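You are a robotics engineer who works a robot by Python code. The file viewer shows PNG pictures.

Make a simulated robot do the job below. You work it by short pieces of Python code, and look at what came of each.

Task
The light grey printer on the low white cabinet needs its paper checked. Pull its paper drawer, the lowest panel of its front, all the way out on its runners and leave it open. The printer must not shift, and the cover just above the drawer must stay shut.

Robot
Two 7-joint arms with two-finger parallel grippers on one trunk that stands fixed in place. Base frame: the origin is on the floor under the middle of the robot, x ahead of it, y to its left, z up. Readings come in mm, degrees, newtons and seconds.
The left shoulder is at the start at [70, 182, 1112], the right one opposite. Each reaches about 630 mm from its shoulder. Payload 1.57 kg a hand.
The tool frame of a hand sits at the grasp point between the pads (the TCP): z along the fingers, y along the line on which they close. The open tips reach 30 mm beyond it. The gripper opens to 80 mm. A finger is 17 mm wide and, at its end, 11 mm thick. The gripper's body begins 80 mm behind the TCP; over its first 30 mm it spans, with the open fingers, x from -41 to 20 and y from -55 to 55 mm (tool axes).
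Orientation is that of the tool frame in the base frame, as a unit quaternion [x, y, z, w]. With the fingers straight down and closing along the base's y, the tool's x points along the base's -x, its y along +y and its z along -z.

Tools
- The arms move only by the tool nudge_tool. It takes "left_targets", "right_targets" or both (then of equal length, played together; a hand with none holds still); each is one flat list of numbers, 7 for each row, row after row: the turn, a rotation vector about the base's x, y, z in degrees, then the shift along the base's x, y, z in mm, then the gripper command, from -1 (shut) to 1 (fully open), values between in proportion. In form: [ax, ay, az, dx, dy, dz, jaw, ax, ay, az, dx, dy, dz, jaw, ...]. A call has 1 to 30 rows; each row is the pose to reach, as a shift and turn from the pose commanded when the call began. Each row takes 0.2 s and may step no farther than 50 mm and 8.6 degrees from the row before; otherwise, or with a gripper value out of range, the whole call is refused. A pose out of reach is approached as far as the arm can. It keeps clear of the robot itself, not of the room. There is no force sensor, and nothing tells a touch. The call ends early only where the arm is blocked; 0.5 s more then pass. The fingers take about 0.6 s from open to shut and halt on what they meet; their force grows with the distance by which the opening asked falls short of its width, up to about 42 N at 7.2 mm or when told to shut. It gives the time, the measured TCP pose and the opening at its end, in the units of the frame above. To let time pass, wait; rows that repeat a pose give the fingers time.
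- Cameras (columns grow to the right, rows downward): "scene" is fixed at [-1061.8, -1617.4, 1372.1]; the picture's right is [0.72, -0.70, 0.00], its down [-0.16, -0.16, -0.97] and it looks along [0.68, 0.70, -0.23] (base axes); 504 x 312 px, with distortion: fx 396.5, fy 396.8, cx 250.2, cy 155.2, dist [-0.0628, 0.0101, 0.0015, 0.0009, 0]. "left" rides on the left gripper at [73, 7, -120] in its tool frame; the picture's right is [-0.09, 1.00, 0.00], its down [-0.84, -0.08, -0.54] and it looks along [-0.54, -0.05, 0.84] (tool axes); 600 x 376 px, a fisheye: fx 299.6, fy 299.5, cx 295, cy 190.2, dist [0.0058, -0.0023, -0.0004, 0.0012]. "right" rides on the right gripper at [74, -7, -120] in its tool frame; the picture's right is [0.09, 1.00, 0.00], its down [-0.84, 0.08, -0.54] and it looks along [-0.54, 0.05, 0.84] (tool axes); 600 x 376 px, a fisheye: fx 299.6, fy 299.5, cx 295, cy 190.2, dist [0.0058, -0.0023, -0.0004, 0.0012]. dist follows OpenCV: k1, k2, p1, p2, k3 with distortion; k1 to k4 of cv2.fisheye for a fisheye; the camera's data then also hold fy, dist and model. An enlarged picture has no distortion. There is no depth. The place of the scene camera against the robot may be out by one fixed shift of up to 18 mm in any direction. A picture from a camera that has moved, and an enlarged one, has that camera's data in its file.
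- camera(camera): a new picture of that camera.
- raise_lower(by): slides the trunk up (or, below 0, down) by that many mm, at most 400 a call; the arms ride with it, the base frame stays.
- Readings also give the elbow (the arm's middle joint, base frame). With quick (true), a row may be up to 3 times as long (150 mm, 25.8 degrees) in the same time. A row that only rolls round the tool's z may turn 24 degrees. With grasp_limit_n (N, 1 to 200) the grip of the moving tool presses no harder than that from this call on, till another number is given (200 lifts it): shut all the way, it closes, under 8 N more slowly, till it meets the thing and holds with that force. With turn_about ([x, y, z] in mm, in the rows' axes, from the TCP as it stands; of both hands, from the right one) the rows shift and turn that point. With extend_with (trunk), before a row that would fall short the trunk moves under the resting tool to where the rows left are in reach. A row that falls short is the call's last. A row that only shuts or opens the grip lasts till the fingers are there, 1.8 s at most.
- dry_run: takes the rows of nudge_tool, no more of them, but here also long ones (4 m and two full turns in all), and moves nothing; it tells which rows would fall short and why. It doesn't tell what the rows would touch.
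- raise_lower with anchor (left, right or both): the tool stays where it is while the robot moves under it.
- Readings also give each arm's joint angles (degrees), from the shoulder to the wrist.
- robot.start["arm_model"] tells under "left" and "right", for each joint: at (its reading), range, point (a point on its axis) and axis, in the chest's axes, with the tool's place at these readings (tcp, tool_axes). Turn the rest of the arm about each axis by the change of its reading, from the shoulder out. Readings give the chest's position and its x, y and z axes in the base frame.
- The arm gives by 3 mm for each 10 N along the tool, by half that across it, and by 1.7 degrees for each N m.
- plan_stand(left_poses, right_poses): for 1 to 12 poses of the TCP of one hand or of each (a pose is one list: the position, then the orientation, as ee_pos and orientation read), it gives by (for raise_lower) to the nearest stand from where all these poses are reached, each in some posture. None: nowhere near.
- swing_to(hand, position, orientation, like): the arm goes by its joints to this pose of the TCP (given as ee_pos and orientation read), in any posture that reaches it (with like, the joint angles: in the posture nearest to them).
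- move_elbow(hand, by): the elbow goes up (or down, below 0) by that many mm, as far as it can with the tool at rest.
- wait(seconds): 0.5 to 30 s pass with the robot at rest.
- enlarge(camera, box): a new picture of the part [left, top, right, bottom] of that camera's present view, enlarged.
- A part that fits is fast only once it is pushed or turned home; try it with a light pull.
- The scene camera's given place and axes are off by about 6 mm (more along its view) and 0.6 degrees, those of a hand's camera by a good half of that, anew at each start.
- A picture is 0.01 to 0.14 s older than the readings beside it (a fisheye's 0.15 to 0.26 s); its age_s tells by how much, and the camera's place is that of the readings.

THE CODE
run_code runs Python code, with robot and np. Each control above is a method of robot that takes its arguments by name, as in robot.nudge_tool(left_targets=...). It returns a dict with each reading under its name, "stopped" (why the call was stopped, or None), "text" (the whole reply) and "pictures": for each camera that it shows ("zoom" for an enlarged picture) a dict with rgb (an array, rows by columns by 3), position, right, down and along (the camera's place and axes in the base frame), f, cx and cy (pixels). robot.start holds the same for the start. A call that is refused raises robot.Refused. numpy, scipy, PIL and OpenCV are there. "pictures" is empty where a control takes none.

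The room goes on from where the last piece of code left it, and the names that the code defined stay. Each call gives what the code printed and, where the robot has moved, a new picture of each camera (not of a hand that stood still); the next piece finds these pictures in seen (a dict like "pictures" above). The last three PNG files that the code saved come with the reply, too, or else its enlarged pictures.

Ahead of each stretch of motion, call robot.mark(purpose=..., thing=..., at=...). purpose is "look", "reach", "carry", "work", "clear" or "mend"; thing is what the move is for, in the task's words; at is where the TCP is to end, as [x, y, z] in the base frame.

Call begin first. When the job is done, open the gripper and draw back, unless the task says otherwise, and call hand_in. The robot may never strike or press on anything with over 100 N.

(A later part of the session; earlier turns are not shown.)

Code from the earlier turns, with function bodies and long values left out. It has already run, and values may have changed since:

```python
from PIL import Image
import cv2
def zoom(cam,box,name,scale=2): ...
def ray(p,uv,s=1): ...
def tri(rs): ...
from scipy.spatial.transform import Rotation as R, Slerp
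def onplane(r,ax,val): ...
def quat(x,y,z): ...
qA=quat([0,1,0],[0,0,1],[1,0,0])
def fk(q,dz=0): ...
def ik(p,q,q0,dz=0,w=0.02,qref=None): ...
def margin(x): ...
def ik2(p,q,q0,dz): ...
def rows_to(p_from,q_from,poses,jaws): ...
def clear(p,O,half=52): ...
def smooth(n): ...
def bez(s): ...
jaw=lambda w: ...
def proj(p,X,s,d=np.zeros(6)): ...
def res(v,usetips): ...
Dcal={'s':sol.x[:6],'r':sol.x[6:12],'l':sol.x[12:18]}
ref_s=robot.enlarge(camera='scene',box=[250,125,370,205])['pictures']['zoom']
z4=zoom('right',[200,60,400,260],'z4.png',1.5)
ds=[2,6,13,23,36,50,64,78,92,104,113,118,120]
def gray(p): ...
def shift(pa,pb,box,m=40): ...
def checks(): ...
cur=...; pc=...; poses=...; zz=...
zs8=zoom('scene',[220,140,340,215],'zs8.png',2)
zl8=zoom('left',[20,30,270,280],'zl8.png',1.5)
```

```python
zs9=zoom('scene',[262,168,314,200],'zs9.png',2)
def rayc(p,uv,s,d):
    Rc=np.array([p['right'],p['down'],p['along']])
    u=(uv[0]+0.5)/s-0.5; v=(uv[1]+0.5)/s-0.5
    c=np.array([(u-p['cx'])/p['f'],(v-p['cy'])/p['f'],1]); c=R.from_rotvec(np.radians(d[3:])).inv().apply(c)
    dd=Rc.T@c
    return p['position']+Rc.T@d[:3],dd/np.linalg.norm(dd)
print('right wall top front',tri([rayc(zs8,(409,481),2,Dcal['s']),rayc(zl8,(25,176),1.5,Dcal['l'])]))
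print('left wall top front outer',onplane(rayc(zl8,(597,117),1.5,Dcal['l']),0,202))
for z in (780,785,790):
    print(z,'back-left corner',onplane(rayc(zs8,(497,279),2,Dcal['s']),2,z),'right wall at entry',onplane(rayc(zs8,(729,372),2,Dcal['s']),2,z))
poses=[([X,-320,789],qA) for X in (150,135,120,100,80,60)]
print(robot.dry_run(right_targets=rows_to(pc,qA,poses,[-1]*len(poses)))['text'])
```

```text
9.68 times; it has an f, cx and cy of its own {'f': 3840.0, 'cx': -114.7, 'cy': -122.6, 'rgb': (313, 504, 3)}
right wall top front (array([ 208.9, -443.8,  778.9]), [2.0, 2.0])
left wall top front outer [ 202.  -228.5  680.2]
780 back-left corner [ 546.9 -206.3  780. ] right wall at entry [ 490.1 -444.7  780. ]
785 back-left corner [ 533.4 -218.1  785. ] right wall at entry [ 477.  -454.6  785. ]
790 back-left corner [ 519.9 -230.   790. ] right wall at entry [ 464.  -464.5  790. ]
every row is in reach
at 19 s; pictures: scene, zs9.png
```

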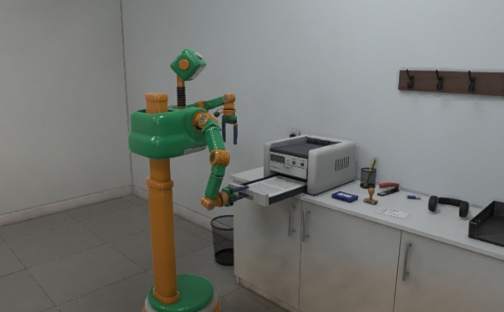

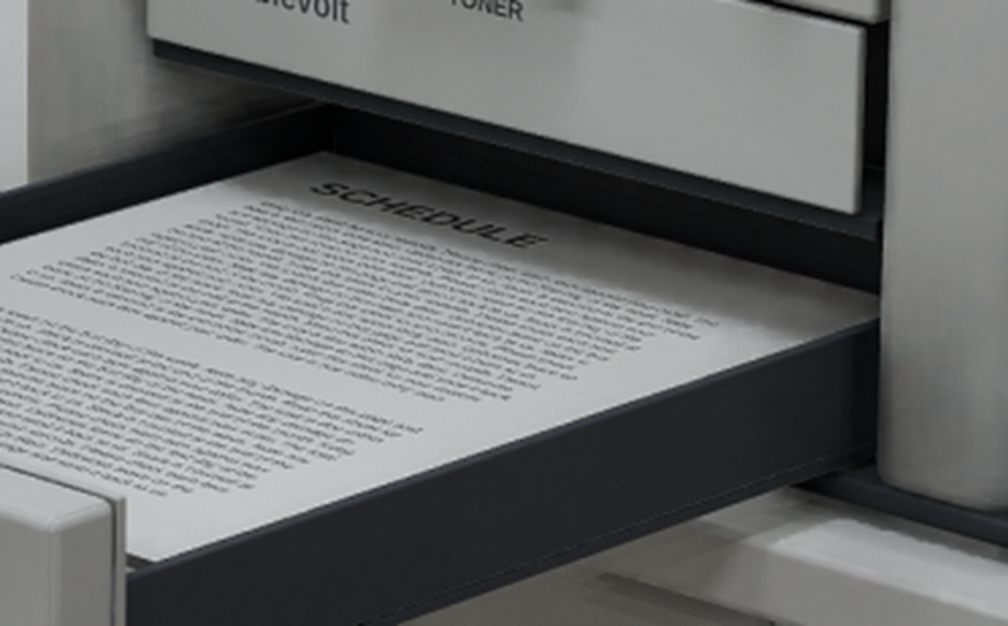

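```python
robot.mark(purpose='work',thing='paper drawer of the printer',at=[135,-320,789])
for i in range(3):
    x0=pc[0]
    poses=[([x0-d,-320,789],qA) for d in (7,14)]
    cur=robot.nudge_tool(right_targets=rows_to(pc,qA,poses,[-1,-1]),grasp_limit_n=9)
    pc=np.array(poses[-1][0],float)
    sl_,pv,pb_,zz=checks()
    lag=cur['right_ee_pos'][0]-pc[0]
    print(cur['t'],pc,cur['right_ee_pos'],cur['right_finger_gap'],'lag',round(lag,1),'slip',sl_,'printer',pv,pb_,cur['stopped'],cur['chest position'],cur['chest axes'][2],cur['right_joint angles'])
    if lag>2.5 or abs(sl_[1])>3 or abs(sl_[0])>2 or sl_[2]<0.7 or abs(pv[0])>0.7 or cur['stopped']: break
Image.fromarray(zz['rgb']).resize((900,900),Image.LANCZOS).save('z10.png')
zs10=zoom('scene',[220,140,340,215],'zs10.png',2)
zl10=zoom('left',[20,10,290,280],'zl10.png',1.5)
```

```text
20.2 [ 149. -320.  789.] [149.7, -321.3, 789.9] 25.9 lag 0.7 slip (-0.05, -0.84, 0.97) printer (-0.0, -0.01, 1.0) (-0.03, 0.01, 1.0) None [3.1, -2.4, 1113.2] [0.0019, -0.0016, 1.0] [-34.5, 52.1, -67.9, 67.0, 73.1, 103.7, 77.0]
20.9 [ 135. -320.  789.] [135.3, -320.3, 789.1] 25.9 lag 0.3 slip (-0.04, -0.88, 0.96) printer (-0.0, -0.0, 1.0) (-0.04, 0.01, 1.0) None [3.0, -2.4, 1113.3] [0.0019, -0.0016, 1.0] [-36.0, 50.4, -68.1, 63.9, 72.6, 106.0, 78.3]
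21.8 [ 121. -320.  789.] [121.9, -319.3, 789.5] 25.9 lag 0.9 slip (-0.02, -0.86, 0.97) printer (-0.0, -0.01, 1.0) (-0.03, 0.01, 1.0) None [1.2, -1.7, 1113.1] [0.0019, -0.0018, 1.0] [-39.2, 47.6, -64.3, 59.9, 69.8, 106.8, 80.5]
4.16 times; it has an f, cx and cy of its own {'f': 1648.0, 'cx': 127.3, 'cy': 63.4, 'rgb': (313, 504, 3)}
1.26 times; it has an f, cx and cy of its own {'f': 376.7, 'cx': 606.2, 'cy': 414.7, 'rgb': (600, 600, 3)}
at 22 s; pictures: scene, right, z10.png, zs10.png, zl10.png
```

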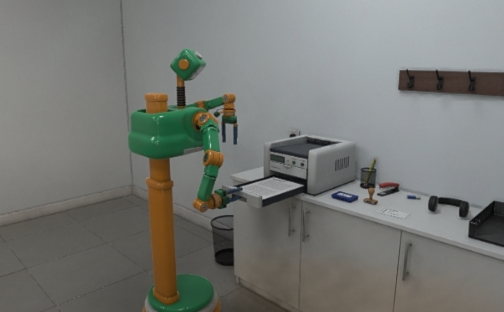

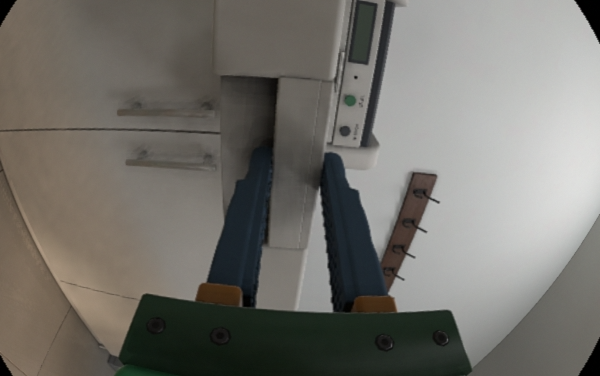

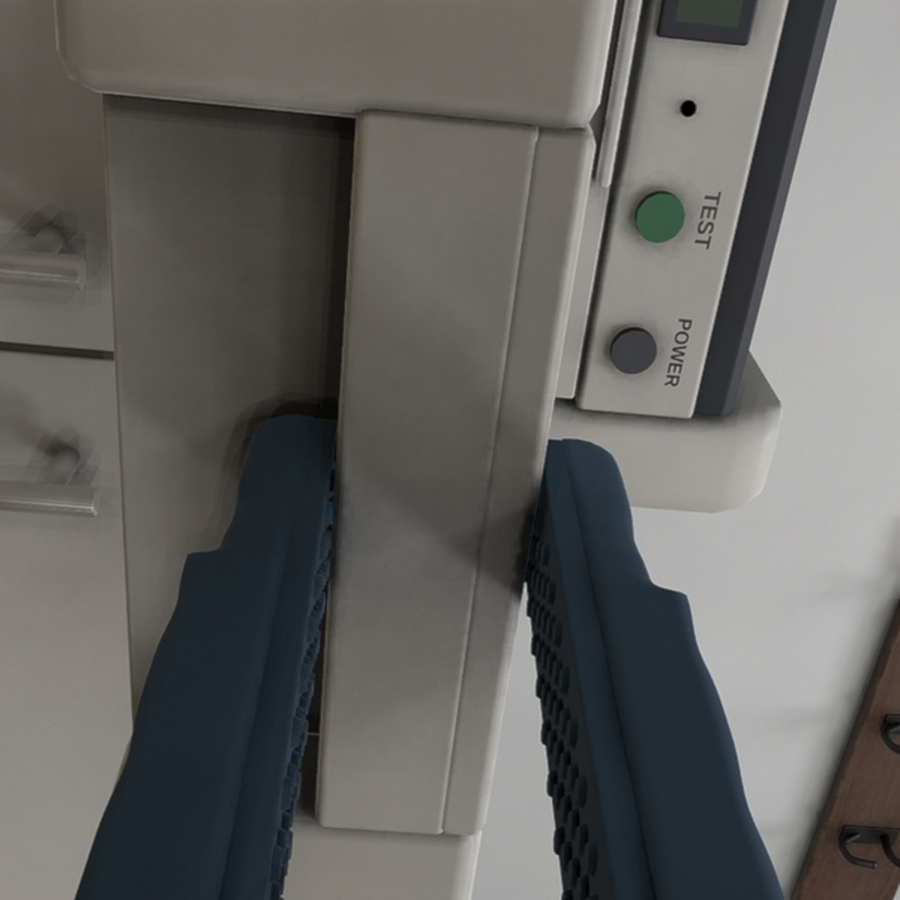

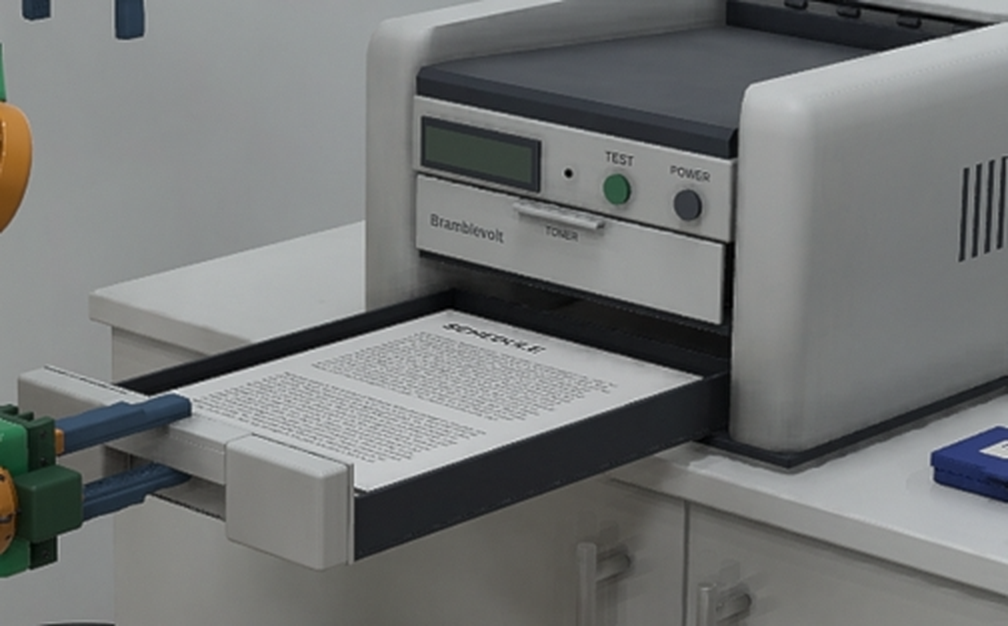

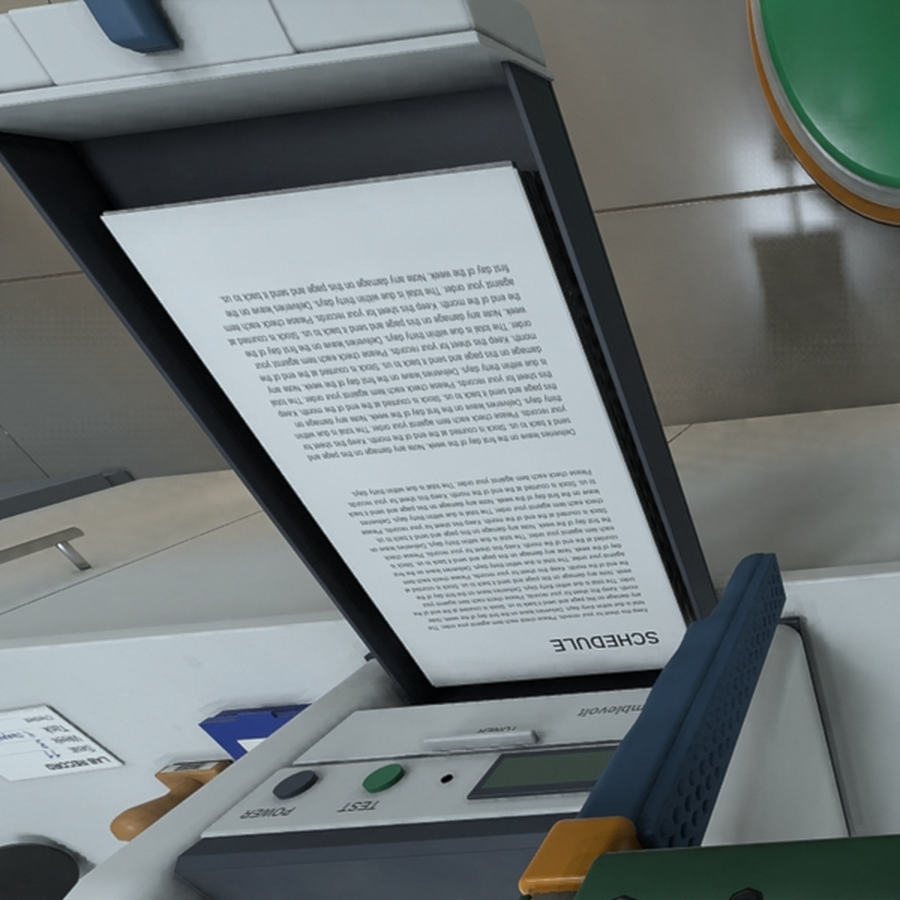

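```python
print('back-left corner',onplane(rayc(zs10,(452,289),2,Dcal['s']),2,780))
robot.mark(purpose='work',thing='paper drawer of the printer',at=[105,-320,789])
for i in range(2):
    x0=pc[0]
    poses=[([x0-d,-320,789],qA) for d in (5,10)]
    cur=robot.nudge_tool(right_targets=rows_to(pc,qA,poses,[-1,-1]),grasp_limit_n=9)
    pc=np.array(poses[-1][0],float)
    sl_,pv,pb_,zz=checks()
    lag=cur['right_ee_pos'][0]-pc[0]
    print(cur['t'],pc,cur['right_ee_pos'],cur['right_finger_gap'],'lag',round(lag,1),'slip',sl_,'printer',pv,pb_,cur['stopped'],cur['chest position'],cur['chest axes'][2],cur['right_joint angles'])
    if lag>2.5 or abs(sl_[1])>3 or abs(sl_[0])>2 or sl_[2]<0.7 or abs(pv[0])>0.7 or cur['stopped']: break
Image.fromarray(zz['rgb']).resize((900,900),Image.LANCZOS).save('z11.png')
zs11=zoom('scene',[220,140,340,215],'zs11.png',2)
zl11=zoom('left',[20,10,290,280],'zl11.png',1.5)
```

```text
back-left corner [ 507.1 -201.9  780. ]
22.6 [ 111. -320.  789.] [111.5, -320.5, 789.4] 25.8 lag 0.5 slip (-0.02, -1.08, 0.97) printer (-0.0, -0.01, 1.0) (-0.04, 0.01, 1.0) None [0.9, -1.6, 1113.1] [0.0017, -0.0017, 1.0] [-39.9, 46.0, -64.3, 57.1, 69.6, 108.4, 81.7]
23.5 [ 101. -320.  789.] [107.7, -320.1, 788.6] 25.9 lag 6.7 slip (-0.11, -3.0, 0.96) printer (-0.0, -0.0, 1.0) (-0.04, 0.01, 1.0) None [6.5, -1.9, 1111.3] [0.0049, -0.0022, 1.0] [-40.6, 44.6, -64.3, 54.8, 69.4, 109.9, 82.7]
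4.16 times; it has an f, cx and cy of its own {'f': 1648.0, 'cx': 127.3, 'cy': 63.4, 'rgb': (313, 504, 3)}
1.26 times; it has an f, cx and cy of its own {'f': 376.7, 'cx': 606.2, 'cy': 414.7, 'rgb': (600, 600, 3)}
at 23 s; pictures: scene, right, z11.png, zs11.png, zl11.png
```

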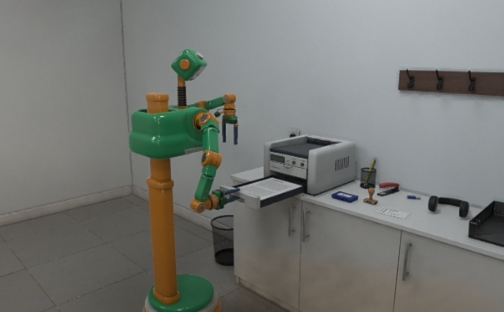

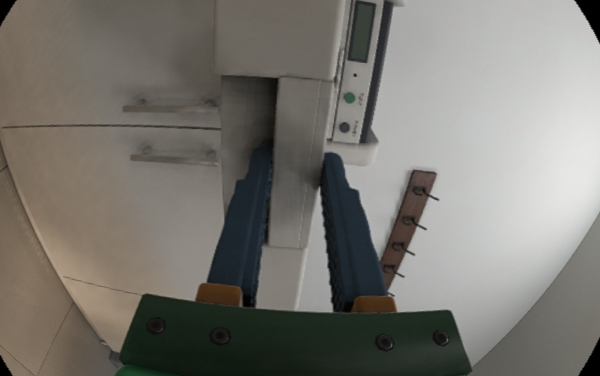

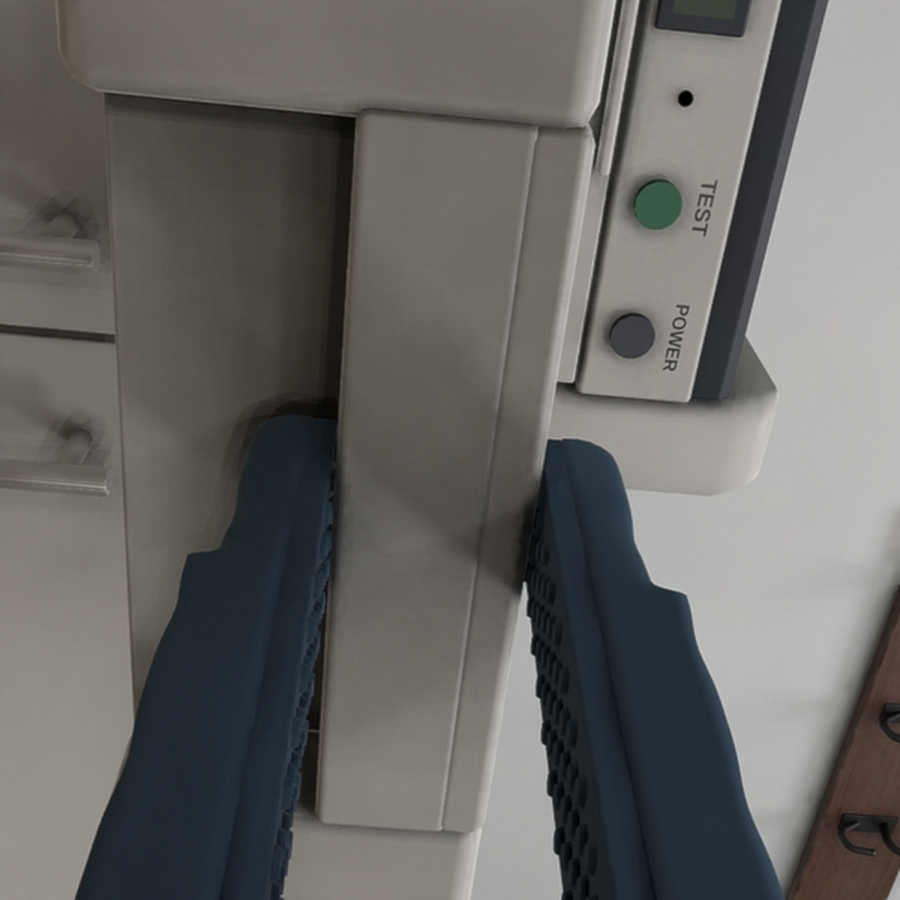

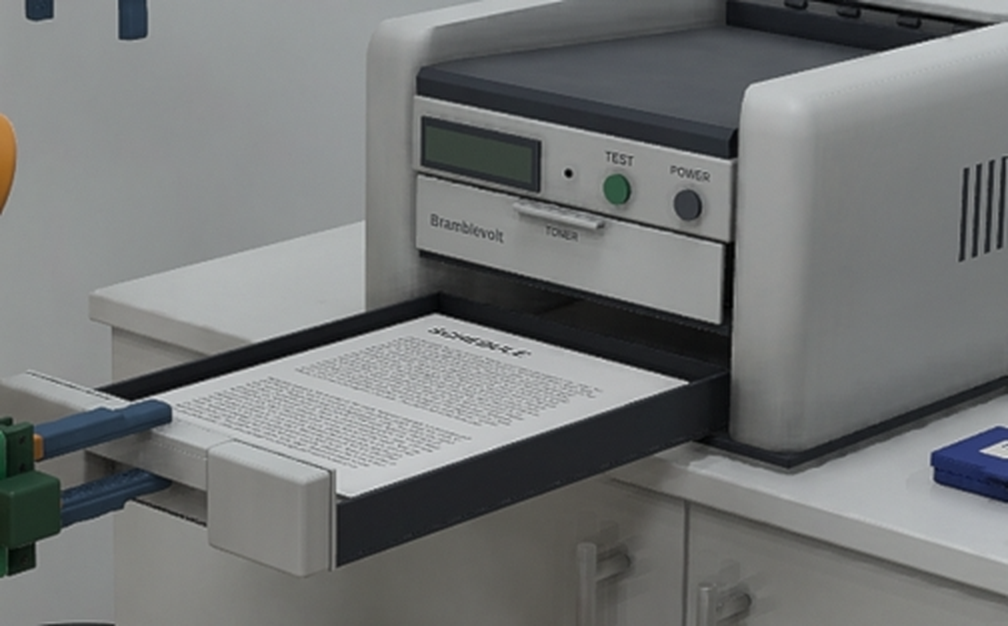

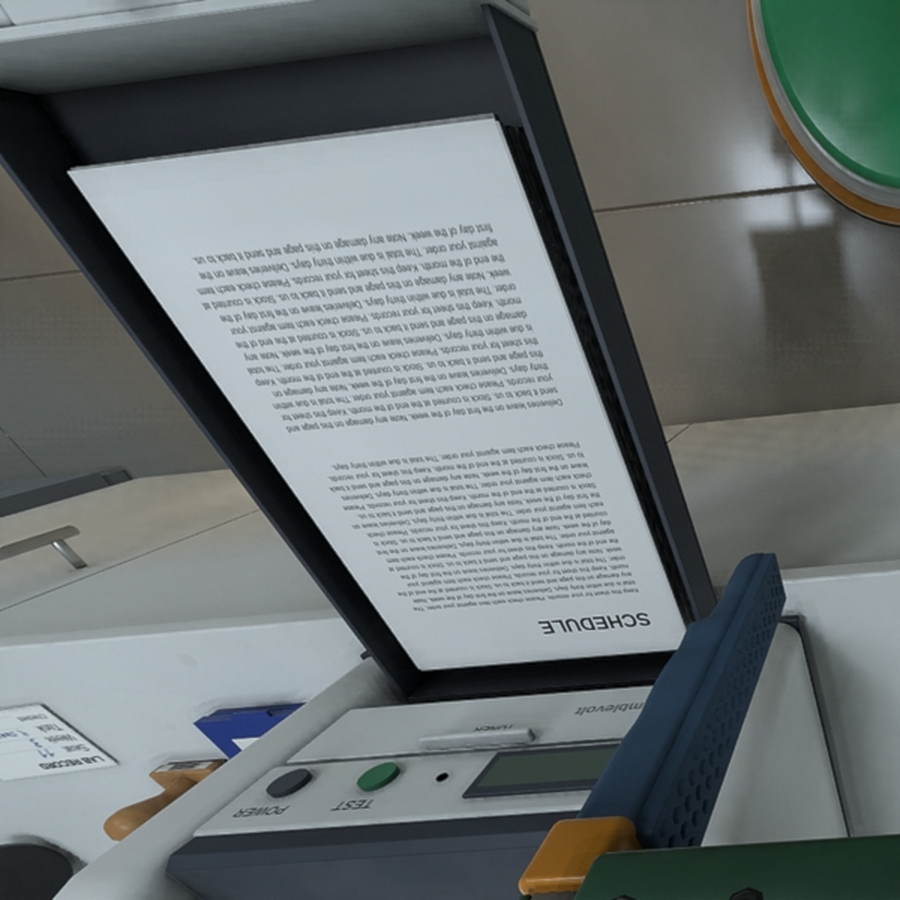

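```python
poses=[([101,-320,789],qA),([101,-320,789],qA),([92,-320,789],qA),([78,-321,789],qA),([64,-324,790],qA),([54,-328,792],qA),([50,-330,793],qA)]
jw=[jaw(40),jaw(46),jaw(46),jaw(52),jaw(68),1,1]
rows=rows_to(pc,qA,poses,jw)
d=robot.dry_run(right_targets=rows); print(d['text'])
if 'every row' in d['text']:
    robot.mark(purpose='clear',thing='paper drawer of the printer',at=[50,-330,793])
    cur=robot.nudge_tool(right_targets=rows); pc=np.array(poses[-1][0],float)
    print(cur['text'])
    print(checks()[1:3])
    zs12=zoom('scene',[220,140,340,215],'zs12.png',2)
    print('drawer front shift px',shift(zs11,zs12,(110,215,175,290),12),'paper',shift(zs11,zs12,(200,155,300,200),12))
    zl12=zoom('left',[20,10,290,280],'zl12.png',1.5)
```

```text
every row is in reach
t: 26.2
left_ee_pos: [327.3, -39.5, 989.1]
left_orientation: [0.0, 1.0, 0.001, -0.002]
left_finger_gap: 80.0
left_joint angles: [96.0, -2.3, -74.1, 80.9, 93.7, -106.4, 84.6]
left_elbow: [286.0, 150.5, 1141.0]
right_ee_pos: [50.5, -329.7, 791.2]
right_orientation: [0.5, 0.5, 0.5, 0.5]
right_finger_gap: 80.0
right_joint angles: [-45.5, 27.5, -36.0, 23.9, 48.6, 115.5, 103.4]
right_elbow: [-60.5, -270.0, 959.7]
right joints allow a turn about the tool's z of: [60.0, -280.0]
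trunk travel left (down, up): [-750.0, 190.0]
chest position: [1.8, -0.8, 1111.5]
chest axes: [[1.0, 0.0, -0.0005], [0.0, 1.0, 0.0017], [0.0005, -0.0017, 1.0]]
((-0.0, -0.01, 1.0), (-0.03, 0.0, 1.0))
4.16 times; it has an f, cx and cy of its own {'f': 1648.0, 'cx': 127.3, 'cy': 63.4, 'rgb': (313, 504, 3)}
drawer front shift px (0.03, 0.0, 1.0) paper (0.0, -0.02, 1.0)
1.26 times; it has an f, cx and cy of its own {'f': 376.7, 'cx': 606.2, 'cy': 414.7, 'rgb': (600, 600, 3)}
at 26 s; pictures: scene, right, zs12.png, zl12.png
```

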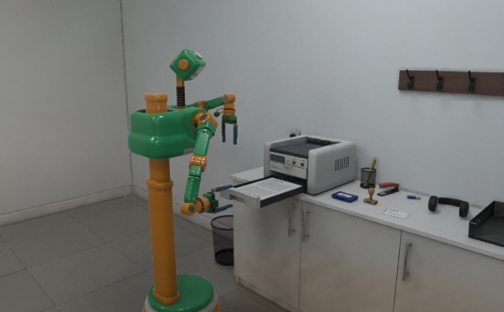

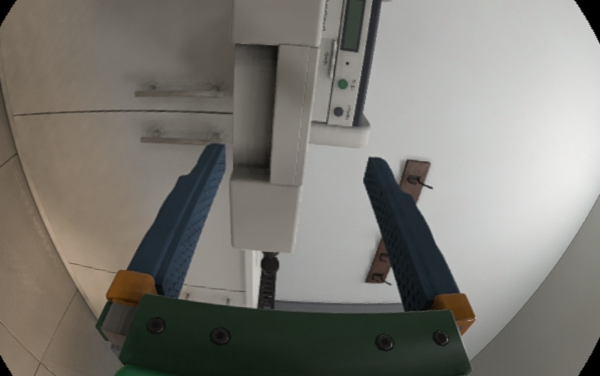

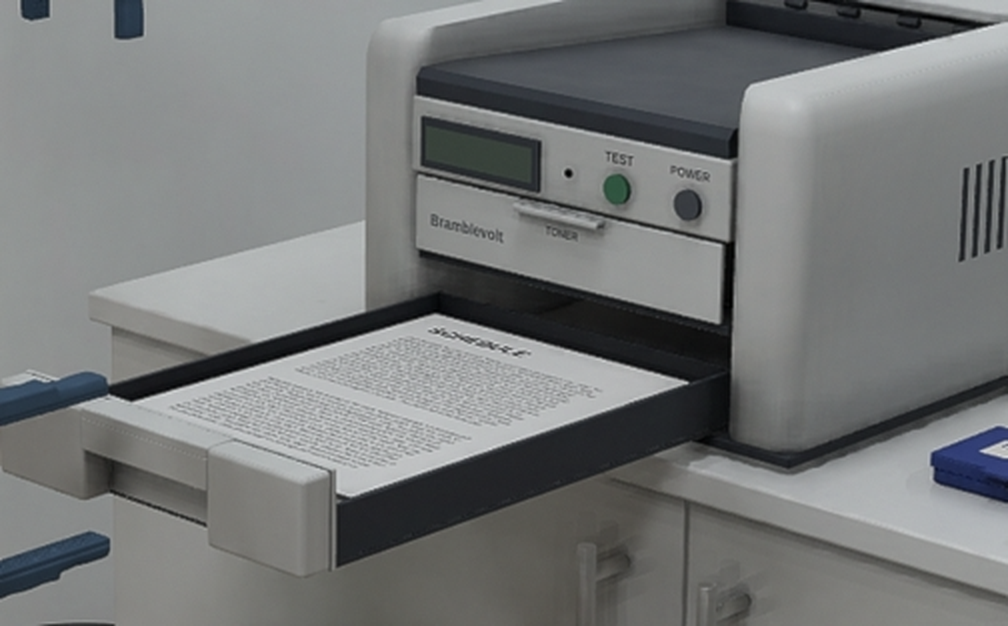

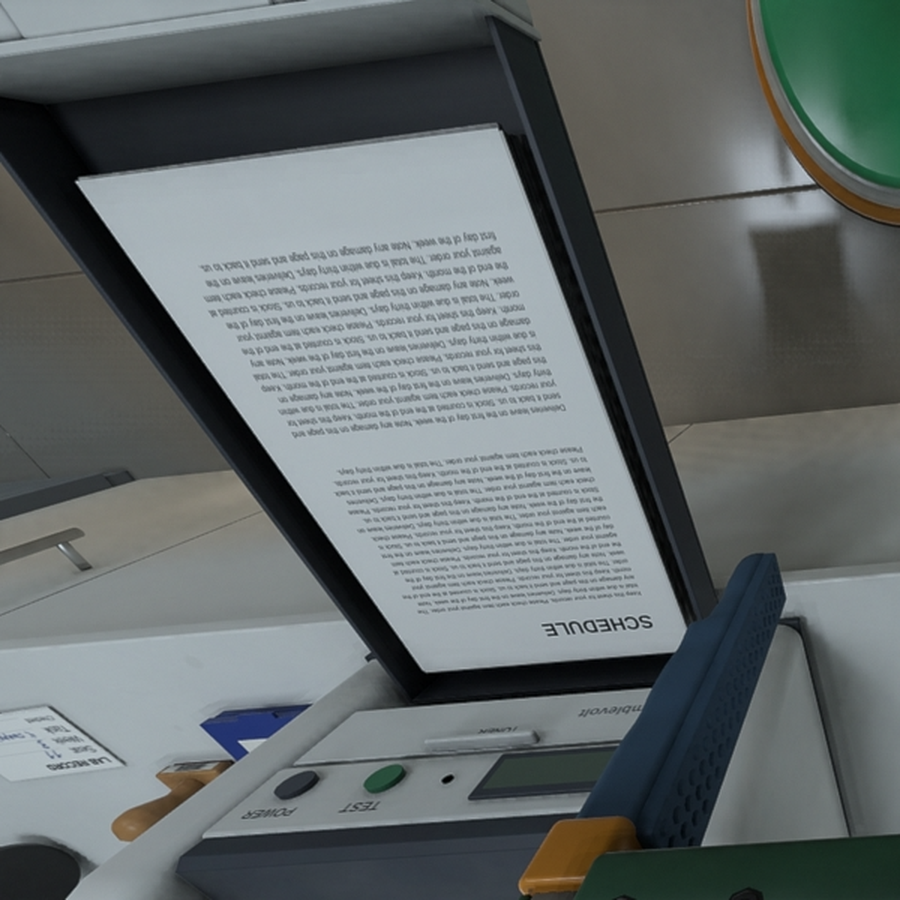

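Request:
hand_in()

```text
Handed in.
```

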